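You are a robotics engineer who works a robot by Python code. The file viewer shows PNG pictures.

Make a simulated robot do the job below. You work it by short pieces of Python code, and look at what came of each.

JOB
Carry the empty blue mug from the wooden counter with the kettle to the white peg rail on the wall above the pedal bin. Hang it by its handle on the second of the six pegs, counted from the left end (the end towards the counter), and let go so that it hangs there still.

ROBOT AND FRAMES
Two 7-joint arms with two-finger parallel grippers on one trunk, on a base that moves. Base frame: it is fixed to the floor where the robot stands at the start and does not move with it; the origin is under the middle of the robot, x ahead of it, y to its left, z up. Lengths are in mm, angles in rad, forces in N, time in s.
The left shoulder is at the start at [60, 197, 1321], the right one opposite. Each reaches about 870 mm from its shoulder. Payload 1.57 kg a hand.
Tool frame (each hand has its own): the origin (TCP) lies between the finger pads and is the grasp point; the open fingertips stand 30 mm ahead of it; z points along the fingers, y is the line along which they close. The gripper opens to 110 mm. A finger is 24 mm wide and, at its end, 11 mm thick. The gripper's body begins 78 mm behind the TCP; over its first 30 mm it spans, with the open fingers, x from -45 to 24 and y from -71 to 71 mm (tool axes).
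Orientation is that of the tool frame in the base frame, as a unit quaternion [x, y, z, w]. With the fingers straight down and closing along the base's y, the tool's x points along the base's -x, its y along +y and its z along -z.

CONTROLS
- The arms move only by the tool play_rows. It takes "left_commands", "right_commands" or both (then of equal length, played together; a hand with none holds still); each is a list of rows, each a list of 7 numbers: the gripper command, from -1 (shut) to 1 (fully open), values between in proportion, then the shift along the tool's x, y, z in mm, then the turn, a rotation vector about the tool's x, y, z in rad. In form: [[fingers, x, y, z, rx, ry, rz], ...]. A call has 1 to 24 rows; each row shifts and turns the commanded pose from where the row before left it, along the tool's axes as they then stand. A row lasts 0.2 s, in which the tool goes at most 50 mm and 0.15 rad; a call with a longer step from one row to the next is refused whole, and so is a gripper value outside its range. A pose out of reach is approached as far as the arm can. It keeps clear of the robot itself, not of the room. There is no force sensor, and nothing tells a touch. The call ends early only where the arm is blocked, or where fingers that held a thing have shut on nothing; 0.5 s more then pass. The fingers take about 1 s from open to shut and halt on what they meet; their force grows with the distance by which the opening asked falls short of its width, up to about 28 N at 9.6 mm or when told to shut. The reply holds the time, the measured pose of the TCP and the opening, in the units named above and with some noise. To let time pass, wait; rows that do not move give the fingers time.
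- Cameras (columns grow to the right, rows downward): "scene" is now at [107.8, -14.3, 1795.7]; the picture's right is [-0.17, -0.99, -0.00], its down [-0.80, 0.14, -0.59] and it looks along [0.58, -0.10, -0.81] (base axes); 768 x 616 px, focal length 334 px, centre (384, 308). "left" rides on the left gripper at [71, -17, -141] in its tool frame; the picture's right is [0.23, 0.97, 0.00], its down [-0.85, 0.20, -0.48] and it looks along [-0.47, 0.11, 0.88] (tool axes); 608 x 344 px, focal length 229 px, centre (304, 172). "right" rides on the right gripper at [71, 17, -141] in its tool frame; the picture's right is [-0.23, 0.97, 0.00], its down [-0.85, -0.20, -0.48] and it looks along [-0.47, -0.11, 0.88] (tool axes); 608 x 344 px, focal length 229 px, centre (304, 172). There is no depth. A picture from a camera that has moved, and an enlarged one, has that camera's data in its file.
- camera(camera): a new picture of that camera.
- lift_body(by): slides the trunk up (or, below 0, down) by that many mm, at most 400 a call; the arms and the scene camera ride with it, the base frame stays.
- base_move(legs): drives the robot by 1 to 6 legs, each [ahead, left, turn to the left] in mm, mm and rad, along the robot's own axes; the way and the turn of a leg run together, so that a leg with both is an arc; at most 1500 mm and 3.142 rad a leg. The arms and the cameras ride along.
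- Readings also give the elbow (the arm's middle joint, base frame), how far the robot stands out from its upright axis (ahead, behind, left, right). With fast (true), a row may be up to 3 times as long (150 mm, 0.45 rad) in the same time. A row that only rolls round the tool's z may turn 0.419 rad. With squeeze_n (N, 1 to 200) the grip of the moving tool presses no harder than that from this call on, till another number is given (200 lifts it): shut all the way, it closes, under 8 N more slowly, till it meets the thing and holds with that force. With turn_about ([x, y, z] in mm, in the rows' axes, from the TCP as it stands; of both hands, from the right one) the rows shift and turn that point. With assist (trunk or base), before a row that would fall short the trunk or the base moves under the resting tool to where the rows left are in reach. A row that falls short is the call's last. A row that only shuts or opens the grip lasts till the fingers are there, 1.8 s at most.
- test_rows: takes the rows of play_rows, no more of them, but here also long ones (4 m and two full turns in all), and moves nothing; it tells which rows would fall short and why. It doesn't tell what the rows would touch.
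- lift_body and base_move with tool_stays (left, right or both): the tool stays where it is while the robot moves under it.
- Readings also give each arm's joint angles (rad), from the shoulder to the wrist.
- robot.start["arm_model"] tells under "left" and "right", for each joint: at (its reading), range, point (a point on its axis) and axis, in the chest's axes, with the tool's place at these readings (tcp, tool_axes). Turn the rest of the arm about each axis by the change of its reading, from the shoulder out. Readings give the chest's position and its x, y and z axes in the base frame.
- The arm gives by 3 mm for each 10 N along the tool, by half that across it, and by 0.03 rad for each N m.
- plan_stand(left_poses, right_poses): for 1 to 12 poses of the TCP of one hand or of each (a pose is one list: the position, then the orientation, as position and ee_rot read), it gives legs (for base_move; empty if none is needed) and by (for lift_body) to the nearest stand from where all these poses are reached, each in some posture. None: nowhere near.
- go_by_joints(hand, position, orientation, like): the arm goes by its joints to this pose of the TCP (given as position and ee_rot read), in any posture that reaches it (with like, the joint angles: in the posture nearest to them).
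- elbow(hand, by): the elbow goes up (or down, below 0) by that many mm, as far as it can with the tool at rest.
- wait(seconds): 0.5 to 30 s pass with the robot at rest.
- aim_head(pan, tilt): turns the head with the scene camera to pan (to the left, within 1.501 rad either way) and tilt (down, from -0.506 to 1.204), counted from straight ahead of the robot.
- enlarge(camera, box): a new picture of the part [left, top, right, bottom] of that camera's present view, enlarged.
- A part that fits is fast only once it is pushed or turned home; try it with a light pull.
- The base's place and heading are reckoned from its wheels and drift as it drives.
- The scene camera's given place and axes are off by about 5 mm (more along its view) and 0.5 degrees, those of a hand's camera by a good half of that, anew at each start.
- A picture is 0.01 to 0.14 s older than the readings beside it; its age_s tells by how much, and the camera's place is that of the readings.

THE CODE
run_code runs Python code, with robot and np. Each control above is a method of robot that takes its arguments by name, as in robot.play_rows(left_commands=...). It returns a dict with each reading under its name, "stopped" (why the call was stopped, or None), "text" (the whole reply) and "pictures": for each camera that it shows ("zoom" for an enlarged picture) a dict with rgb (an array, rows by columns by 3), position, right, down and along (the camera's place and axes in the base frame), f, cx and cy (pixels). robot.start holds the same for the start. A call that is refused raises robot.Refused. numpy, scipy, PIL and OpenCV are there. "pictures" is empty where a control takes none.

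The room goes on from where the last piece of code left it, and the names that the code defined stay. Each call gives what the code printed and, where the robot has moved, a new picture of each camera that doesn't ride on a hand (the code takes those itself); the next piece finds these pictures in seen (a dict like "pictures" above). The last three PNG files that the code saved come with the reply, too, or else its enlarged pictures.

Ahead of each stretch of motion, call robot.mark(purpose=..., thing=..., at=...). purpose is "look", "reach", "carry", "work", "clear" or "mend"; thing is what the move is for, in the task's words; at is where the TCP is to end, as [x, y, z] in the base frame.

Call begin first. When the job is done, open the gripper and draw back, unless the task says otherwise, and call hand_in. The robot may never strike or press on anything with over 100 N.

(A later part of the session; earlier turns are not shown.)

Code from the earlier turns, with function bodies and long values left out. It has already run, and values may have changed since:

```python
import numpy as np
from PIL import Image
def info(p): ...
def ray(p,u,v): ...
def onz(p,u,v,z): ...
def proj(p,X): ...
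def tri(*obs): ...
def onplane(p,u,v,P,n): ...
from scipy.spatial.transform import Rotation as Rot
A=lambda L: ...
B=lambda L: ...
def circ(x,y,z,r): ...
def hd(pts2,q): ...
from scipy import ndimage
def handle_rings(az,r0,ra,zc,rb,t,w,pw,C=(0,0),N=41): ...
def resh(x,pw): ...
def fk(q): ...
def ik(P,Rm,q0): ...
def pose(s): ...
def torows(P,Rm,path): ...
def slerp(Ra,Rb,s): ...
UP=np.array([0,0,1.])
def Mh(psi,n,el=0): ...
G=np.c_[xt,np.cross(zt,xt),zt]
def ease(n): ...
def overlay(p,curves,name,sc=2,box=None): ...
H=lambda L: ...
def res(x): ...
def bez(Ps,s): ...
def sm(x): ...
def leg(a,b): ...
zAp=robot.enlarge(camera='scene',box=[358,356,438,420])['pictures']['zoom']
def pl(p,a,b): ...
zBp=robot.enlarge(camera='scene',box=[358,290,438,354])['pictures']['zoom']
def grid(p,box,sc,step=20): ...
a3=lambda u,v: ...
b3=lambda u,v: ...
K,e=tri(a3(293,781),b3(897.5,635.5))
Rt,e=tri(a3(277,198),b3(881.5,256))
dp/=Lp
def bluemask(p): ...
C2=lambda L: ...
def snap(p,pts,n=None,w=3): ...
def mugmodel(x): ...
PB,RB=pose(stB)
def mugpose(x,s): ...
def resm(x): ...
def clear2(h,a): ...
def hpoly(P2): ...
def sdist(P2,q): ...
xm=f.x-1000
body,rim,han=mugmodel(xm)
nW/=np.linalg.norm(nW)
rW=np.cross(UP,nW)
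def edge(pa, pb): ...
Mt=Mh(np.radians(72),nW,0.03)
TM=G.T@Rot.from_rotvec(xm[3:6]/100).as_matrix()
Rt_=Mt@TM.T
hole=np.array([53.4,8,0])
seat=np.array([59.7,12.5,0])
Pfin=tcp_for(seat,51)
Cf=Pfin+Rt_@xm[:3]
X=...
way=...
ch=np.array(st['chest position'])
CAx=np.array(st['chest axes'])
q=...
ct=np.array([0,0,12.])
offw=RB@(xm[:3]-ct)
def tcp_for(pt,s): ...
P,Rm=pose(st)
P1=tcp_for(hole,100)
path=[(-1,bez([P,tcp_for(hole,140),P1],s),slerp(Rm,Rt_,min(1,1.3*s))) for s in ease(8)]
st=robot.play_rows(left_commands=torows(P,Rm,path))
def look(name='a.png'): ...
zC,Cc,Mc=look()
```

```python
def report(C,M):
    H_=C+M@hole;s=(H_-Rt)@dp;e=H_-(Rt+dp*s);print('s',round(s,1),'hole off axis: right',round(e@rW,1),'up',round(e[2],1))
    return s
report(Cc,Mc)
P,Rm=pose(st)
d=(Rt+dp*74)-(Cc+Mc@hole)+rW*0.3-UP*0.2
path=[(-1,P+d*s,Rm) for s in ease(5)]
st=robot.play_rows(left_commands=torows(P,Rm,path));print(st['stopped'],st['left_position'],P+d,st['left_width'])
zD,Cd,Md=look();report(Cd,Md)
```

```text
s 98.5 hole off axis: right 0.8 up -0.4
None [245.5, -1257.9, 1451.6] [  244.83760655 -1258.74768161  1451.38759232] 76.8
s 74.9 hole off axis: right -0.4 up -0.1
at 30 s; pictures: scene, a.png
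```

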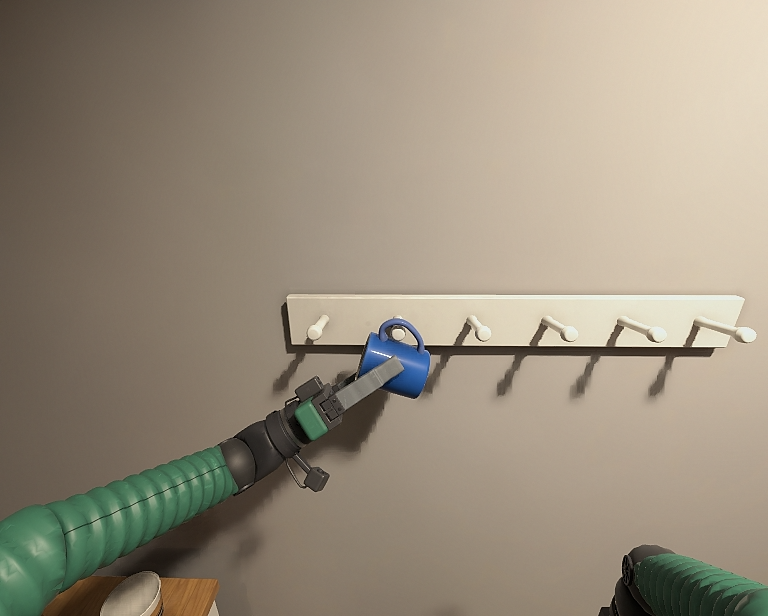

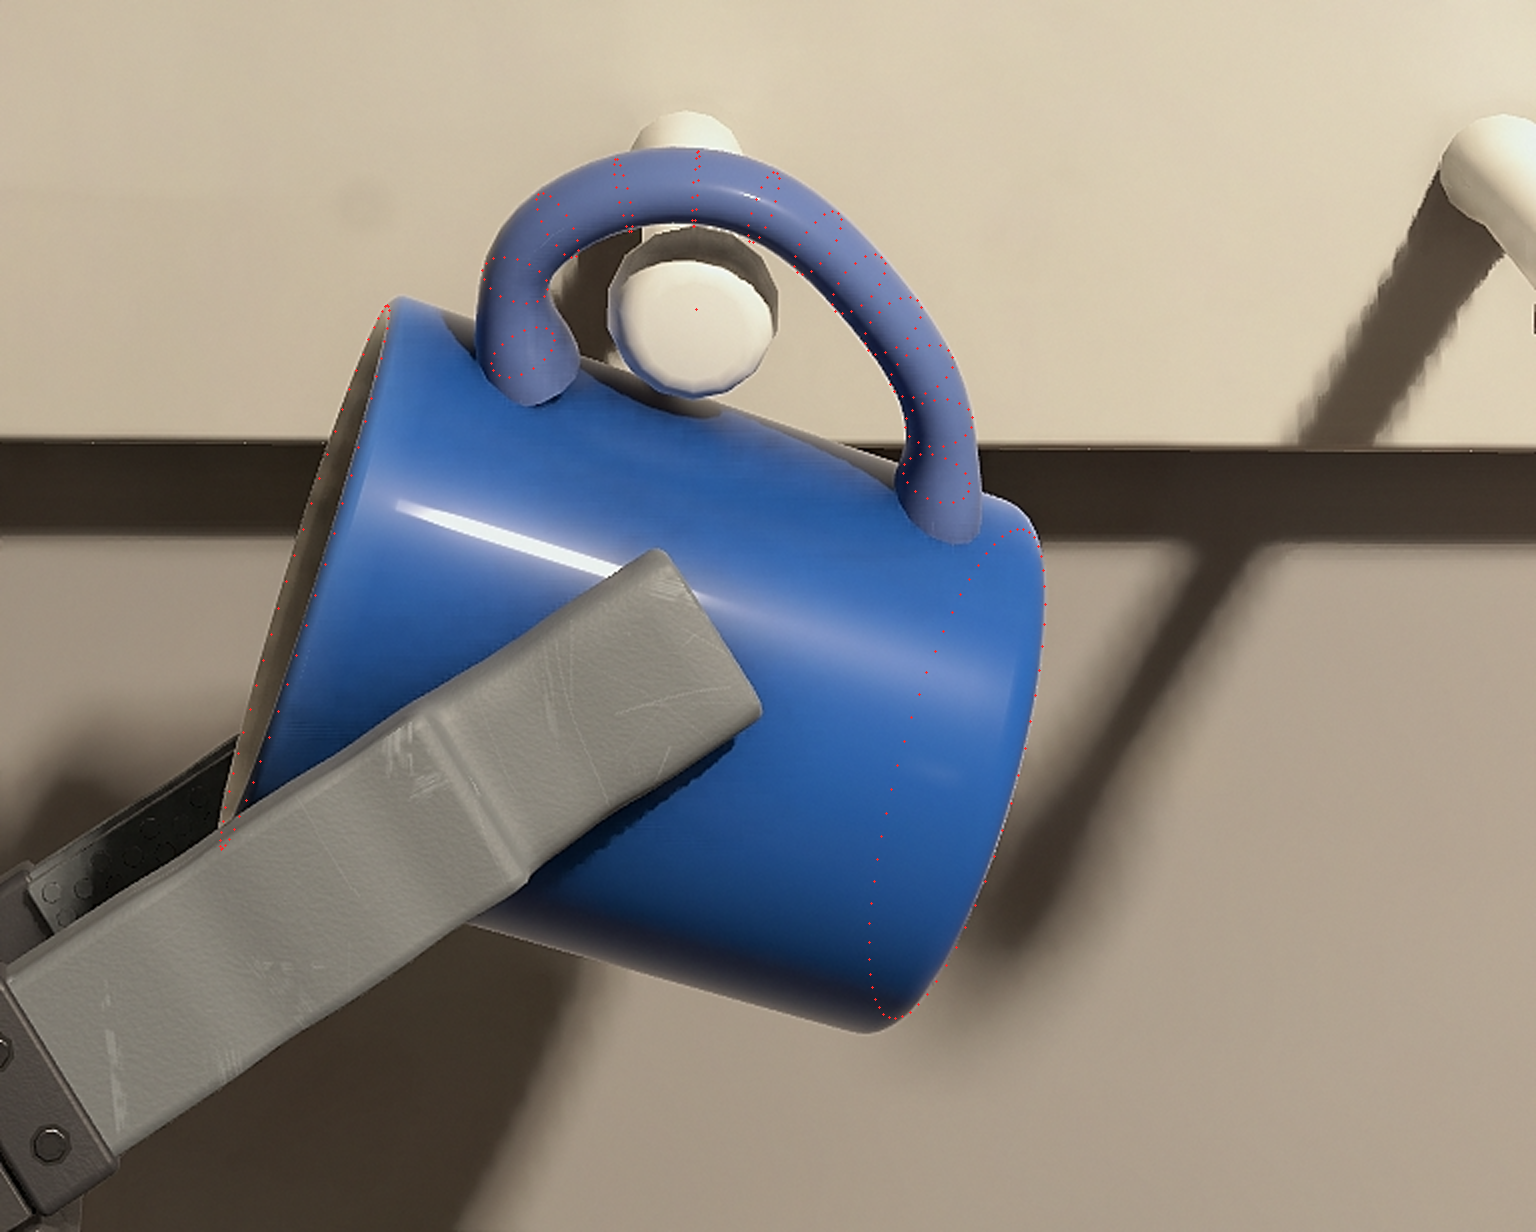

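```python
P,Rm=pose(st)
def dto(pt,s): return (Rt+dp*s)-(Cd+Md@pt)
ds=[dto(hole,71),dto(hole,65),dto(hole,59),dto(hole+.2*(seat-hole),54.5),dto(hole+.55*(seat-hole),52),dto(hole+.85*(seat-hole),51),dto(seat,51)-UP*0.5]
st=robot.play_rows(left_commands=torows(P,Rm,[(-1,P+d,Rm) for d in ds]));print(st['stopped'],st['left_position'],P+ds[-1],st['left_width'])
zE,Ce,Me=look();report(Ce,Me)
LE=robot.camera(camera='left')['pictures']['left'];overlay(LE,[],'b.png')
```

```text
None [246.1, -1280.9, 1441.4] [  246.201663   -1281.58271776  1441.32070519] 76.8
s 51.2 hole off axis: right 2.2 up -7.8
at 32 s; pictures: scene, a.png, b.png
```

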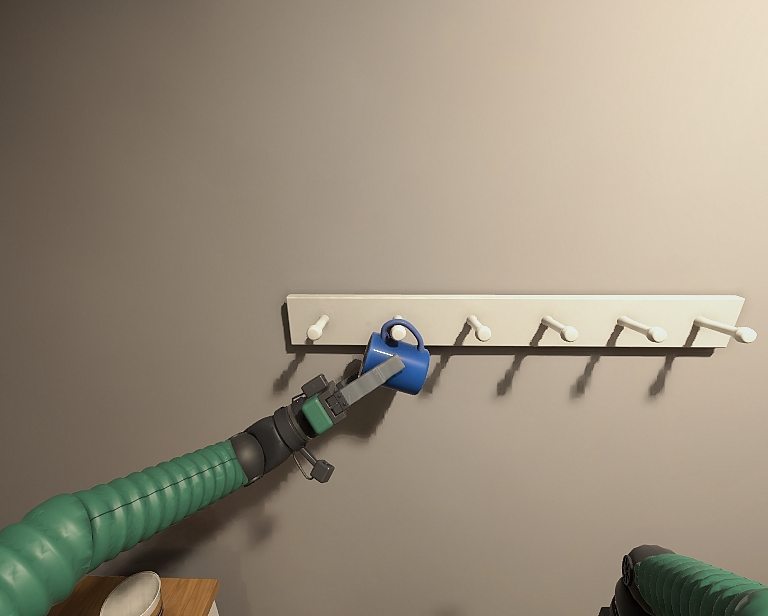

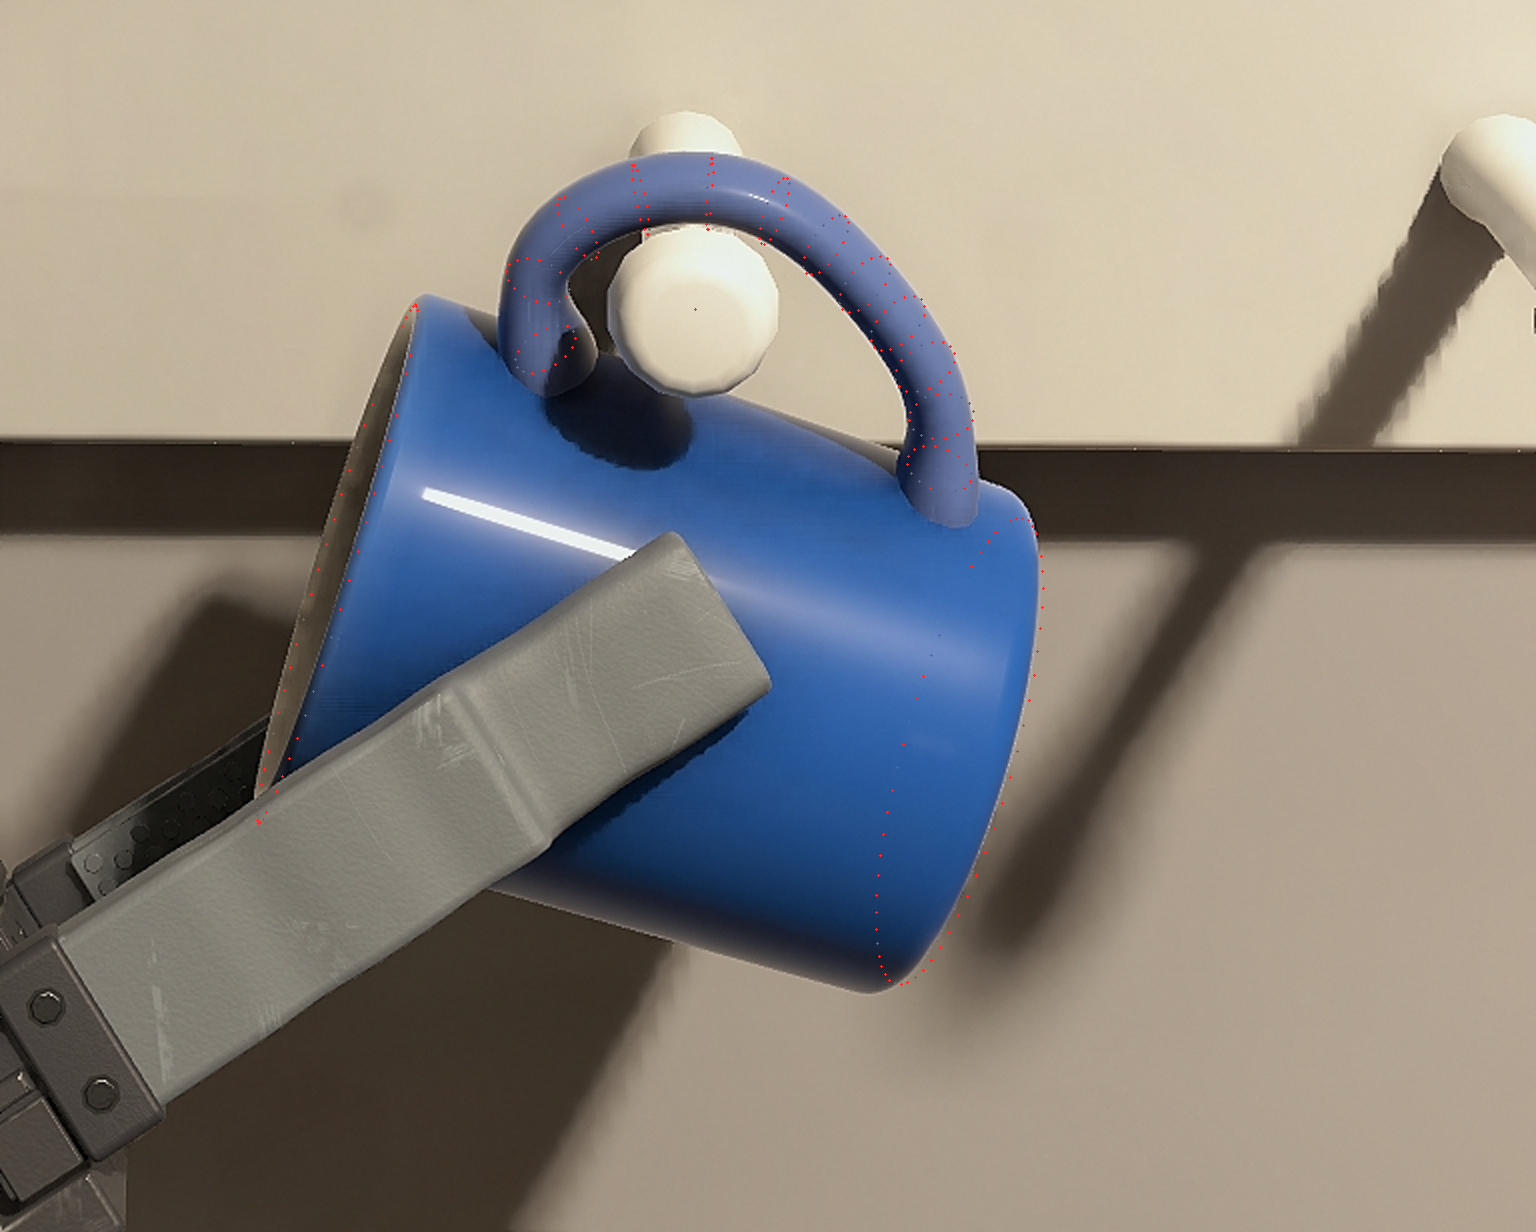

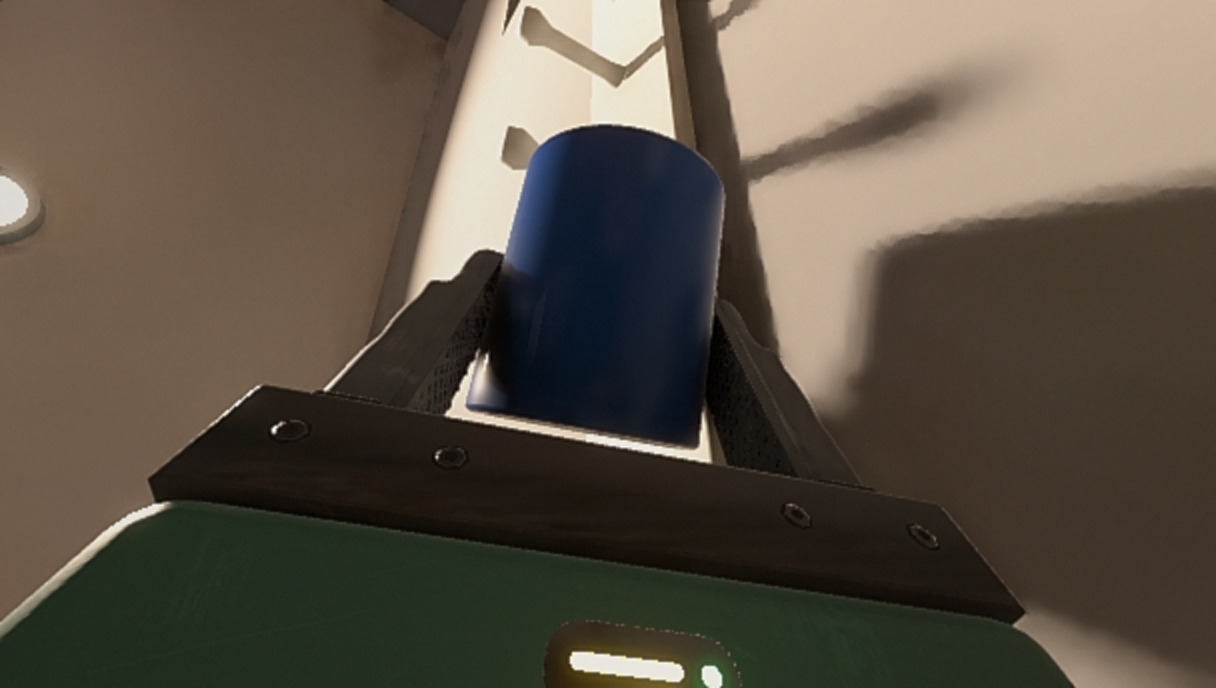

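```python
P,Rm=pose(st)
Pout=P-Rm[:,2]*150+nW*65
robot.mark(purpose='clear',thing='blue mug',at=Pout.round().tolist())
st=robot.play_rows(left_commands=[[0.69,0,0,0,0,0,0]]);print(st['stopped'],st['left_position'],st['left_width'])
zF,_,_=look()
LF=robot.camera(camera='left')['pictures']['left'];overlay(LF,[],'b.png')
```

```text
None [247.0, -1280.4, 1440.0] 92.9
at 33 s; pictures: scene, a.png, b.png
```

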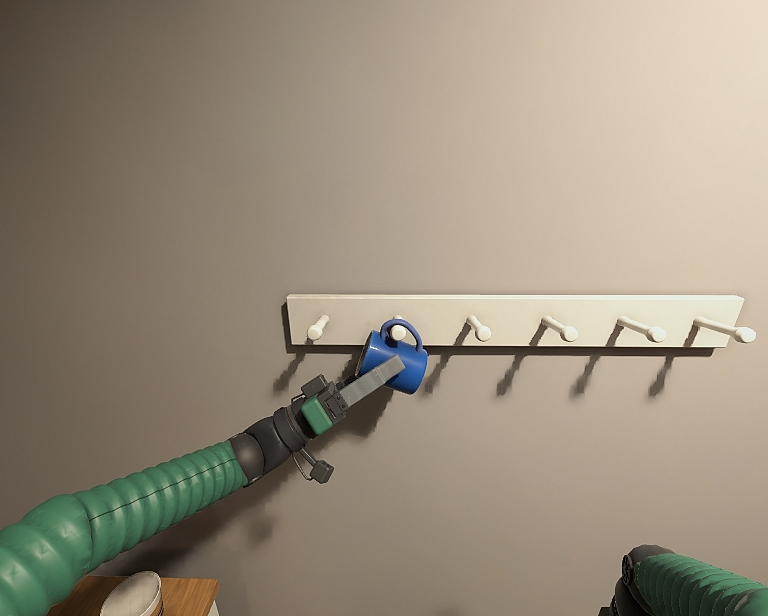

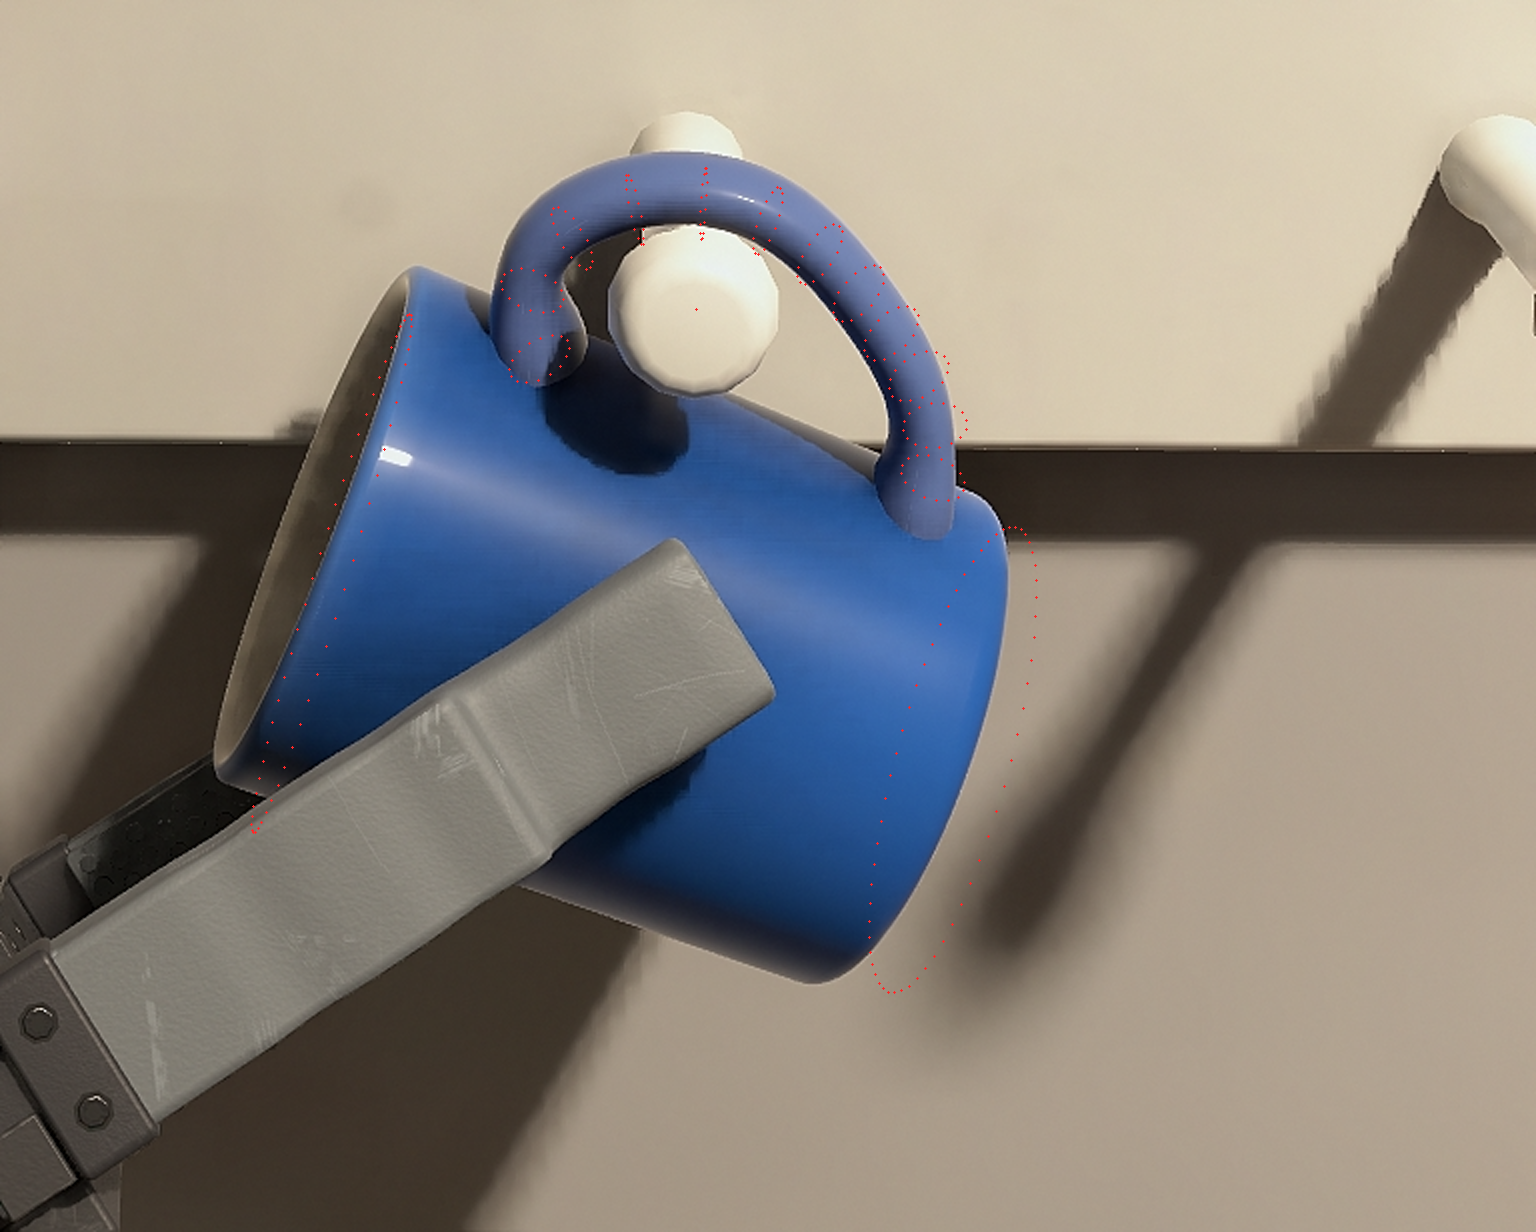

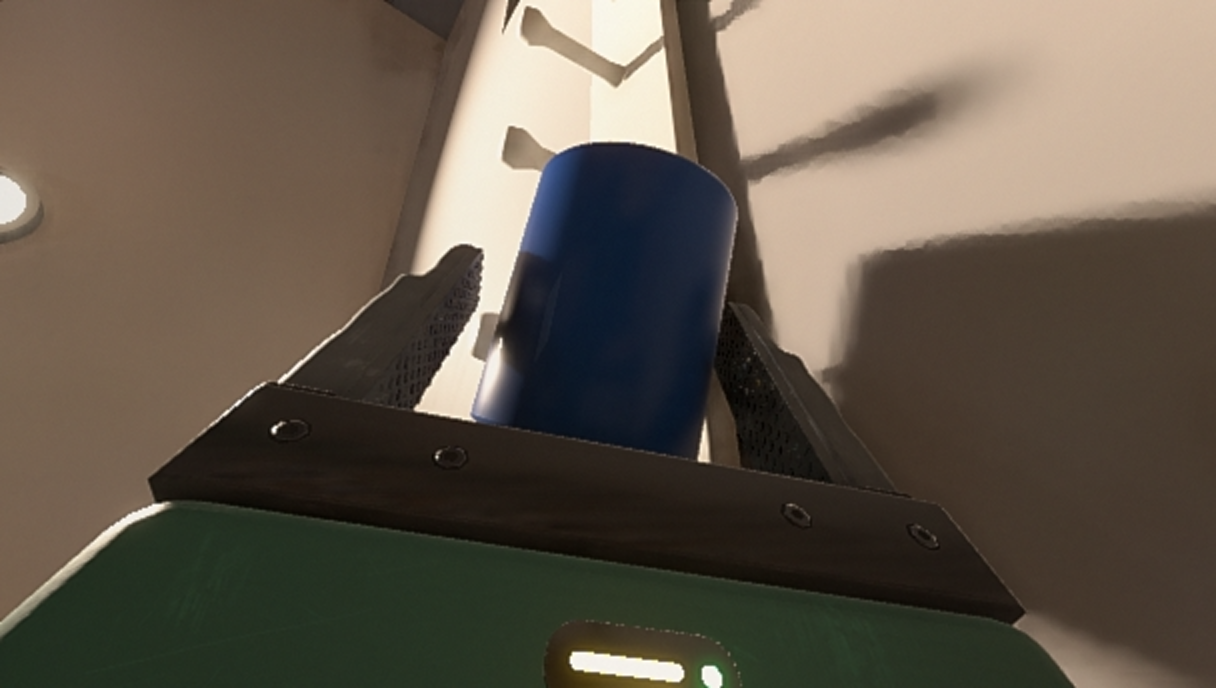

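```python
P,Rm=pose(st);z=Rm[:,2];y=Rm[:,1]
spec=[(0.69,5,0,.5),(0.69,14,0,1.5),(0.85,28,0,2),(1,47,0,2),(1,70,2,1),(1,94,10,0),(1,116,25,0),(1,134,43,0),(1,145,58,0),(1,150,65,0)]
rows=torows(P,Rm,[(g,P-z*b+nW*o+y*k,Rm) for g,b,o,k in spec])
t=robot.test_rows(left_commands=rows)['text'];print(t)
if t.startswith('every row'):
    st=robot.play_rows(left_commands=rows);print(st['stopped'],st['left_position'],st['left_width'])
import time
ims=[]
for i in range(4):
    z_=robot.enlarge(camera='scene',box=[335,305,475,417]);ims.append(z_['pictures']['zoom']['rgb']);print(z_.get('clock'));time.sleep(0.15)
def cen(im):
    m=(im[...,2].astype(int)-im[...,0])>20;return np.array(np.nonzero(m)).mean(1).round(2)
print([cen(i) for i in ims])
Image.fromarray(ims[-1]).save('a.png')
LG=robot.camera(camera='left')['pictures']['left'];overlay(LG,[],'b.png')
```

```text
every row is in reach
None [355.6, -1148.1, 1375.9] 109.3
None
None
None
None
[array([302.65, 335.55]), array([302.65, 335.54]), array([302.66, 335.53]), array([302.68, 335.53])]
at 37 s; pictures: scene, a.png, b.png
```

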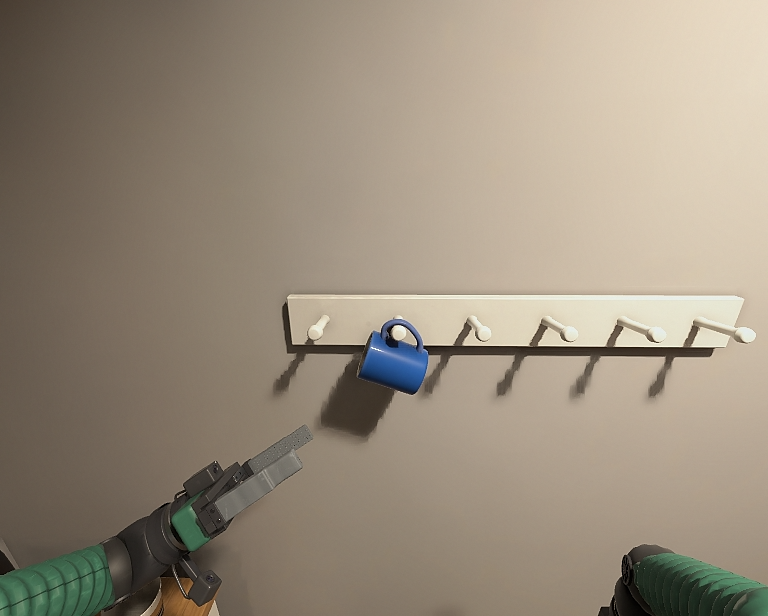

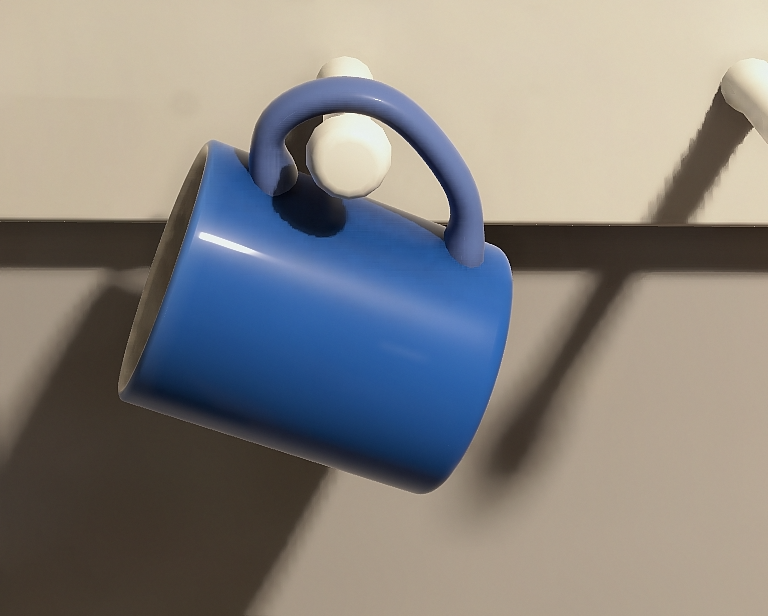

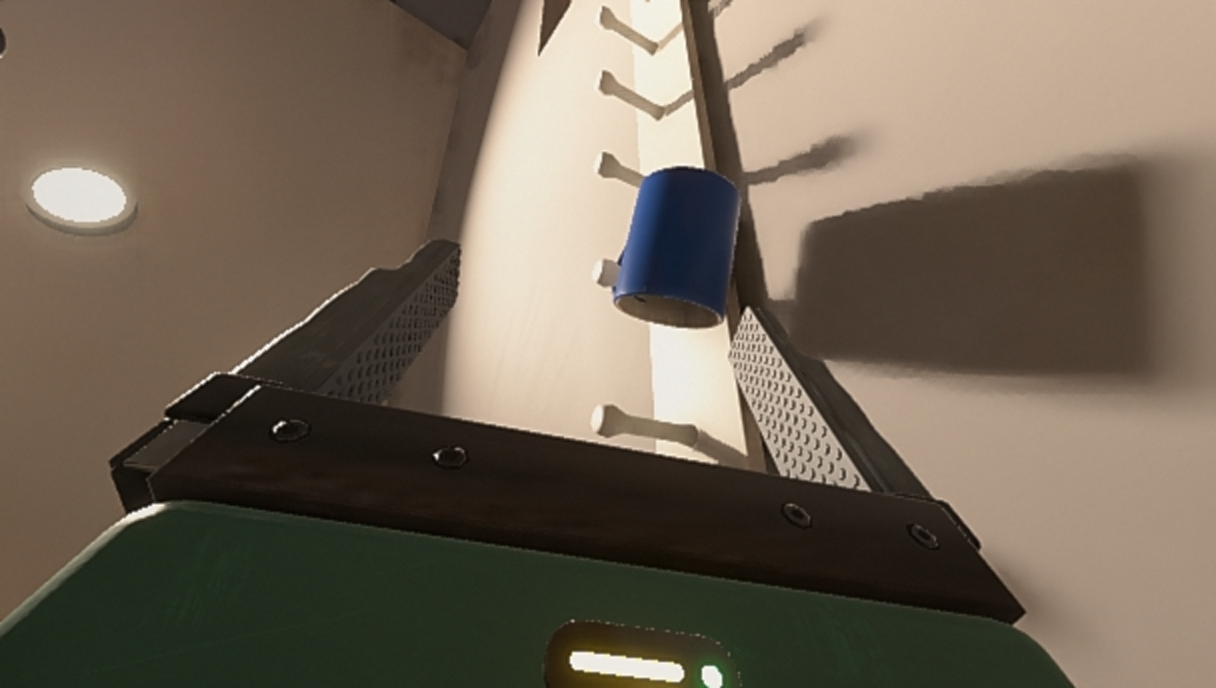

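```python
for w in(0.7,0.9):
    st=robot.wait(seconds=w)
    print(st['clock'],cen(robot.enlarge(camera='scene',box=[335,305,475,417])['pictures']['zoom']['rgb']))
```

```text
37.4 [302.73 335.56]
38.3 [302.74 335.57]
at 38 s; pictures: scene, 077_zoom.png, 079_zoom.png
```

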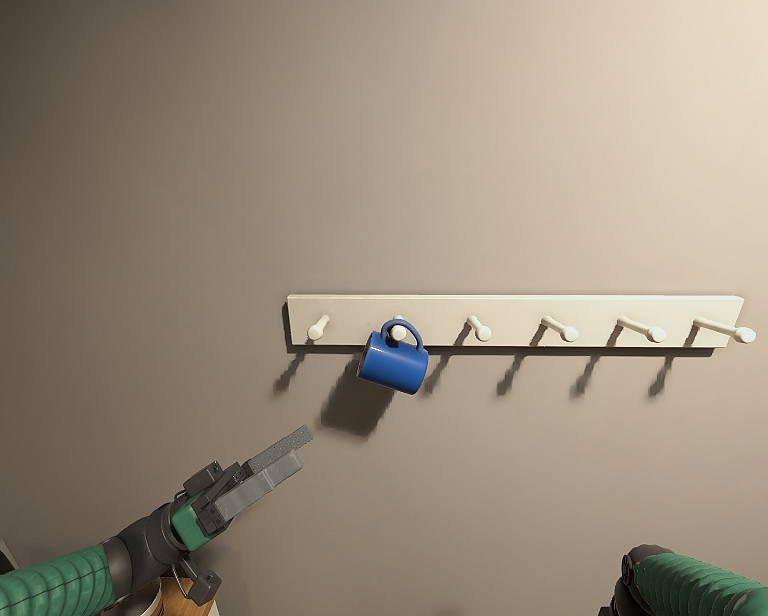

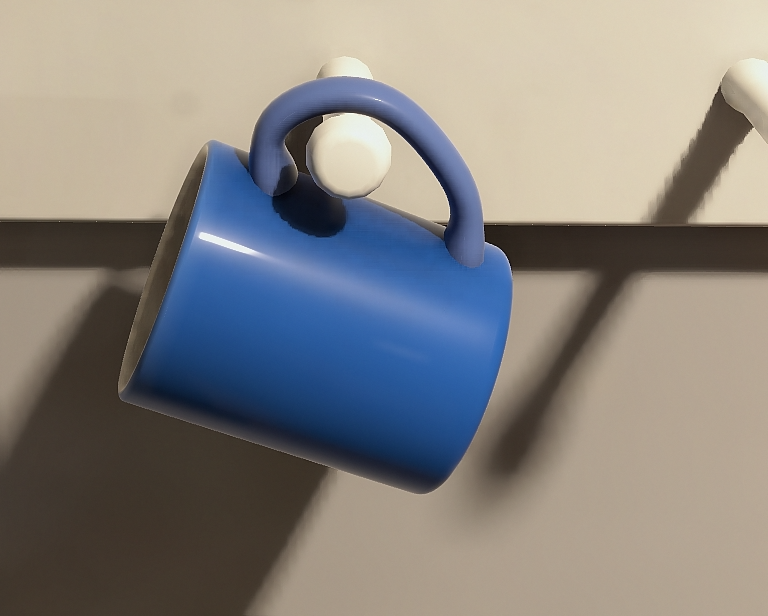

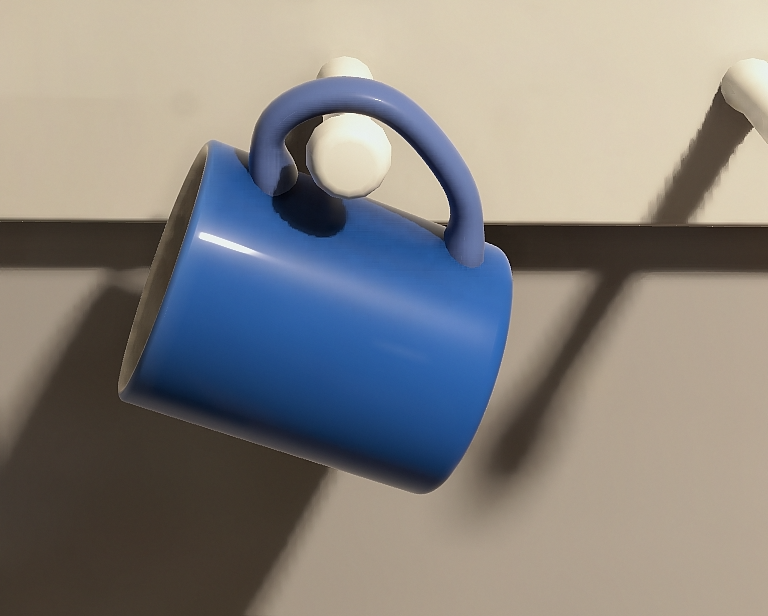

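Request:
hand_in()

```text
Handed in.
```

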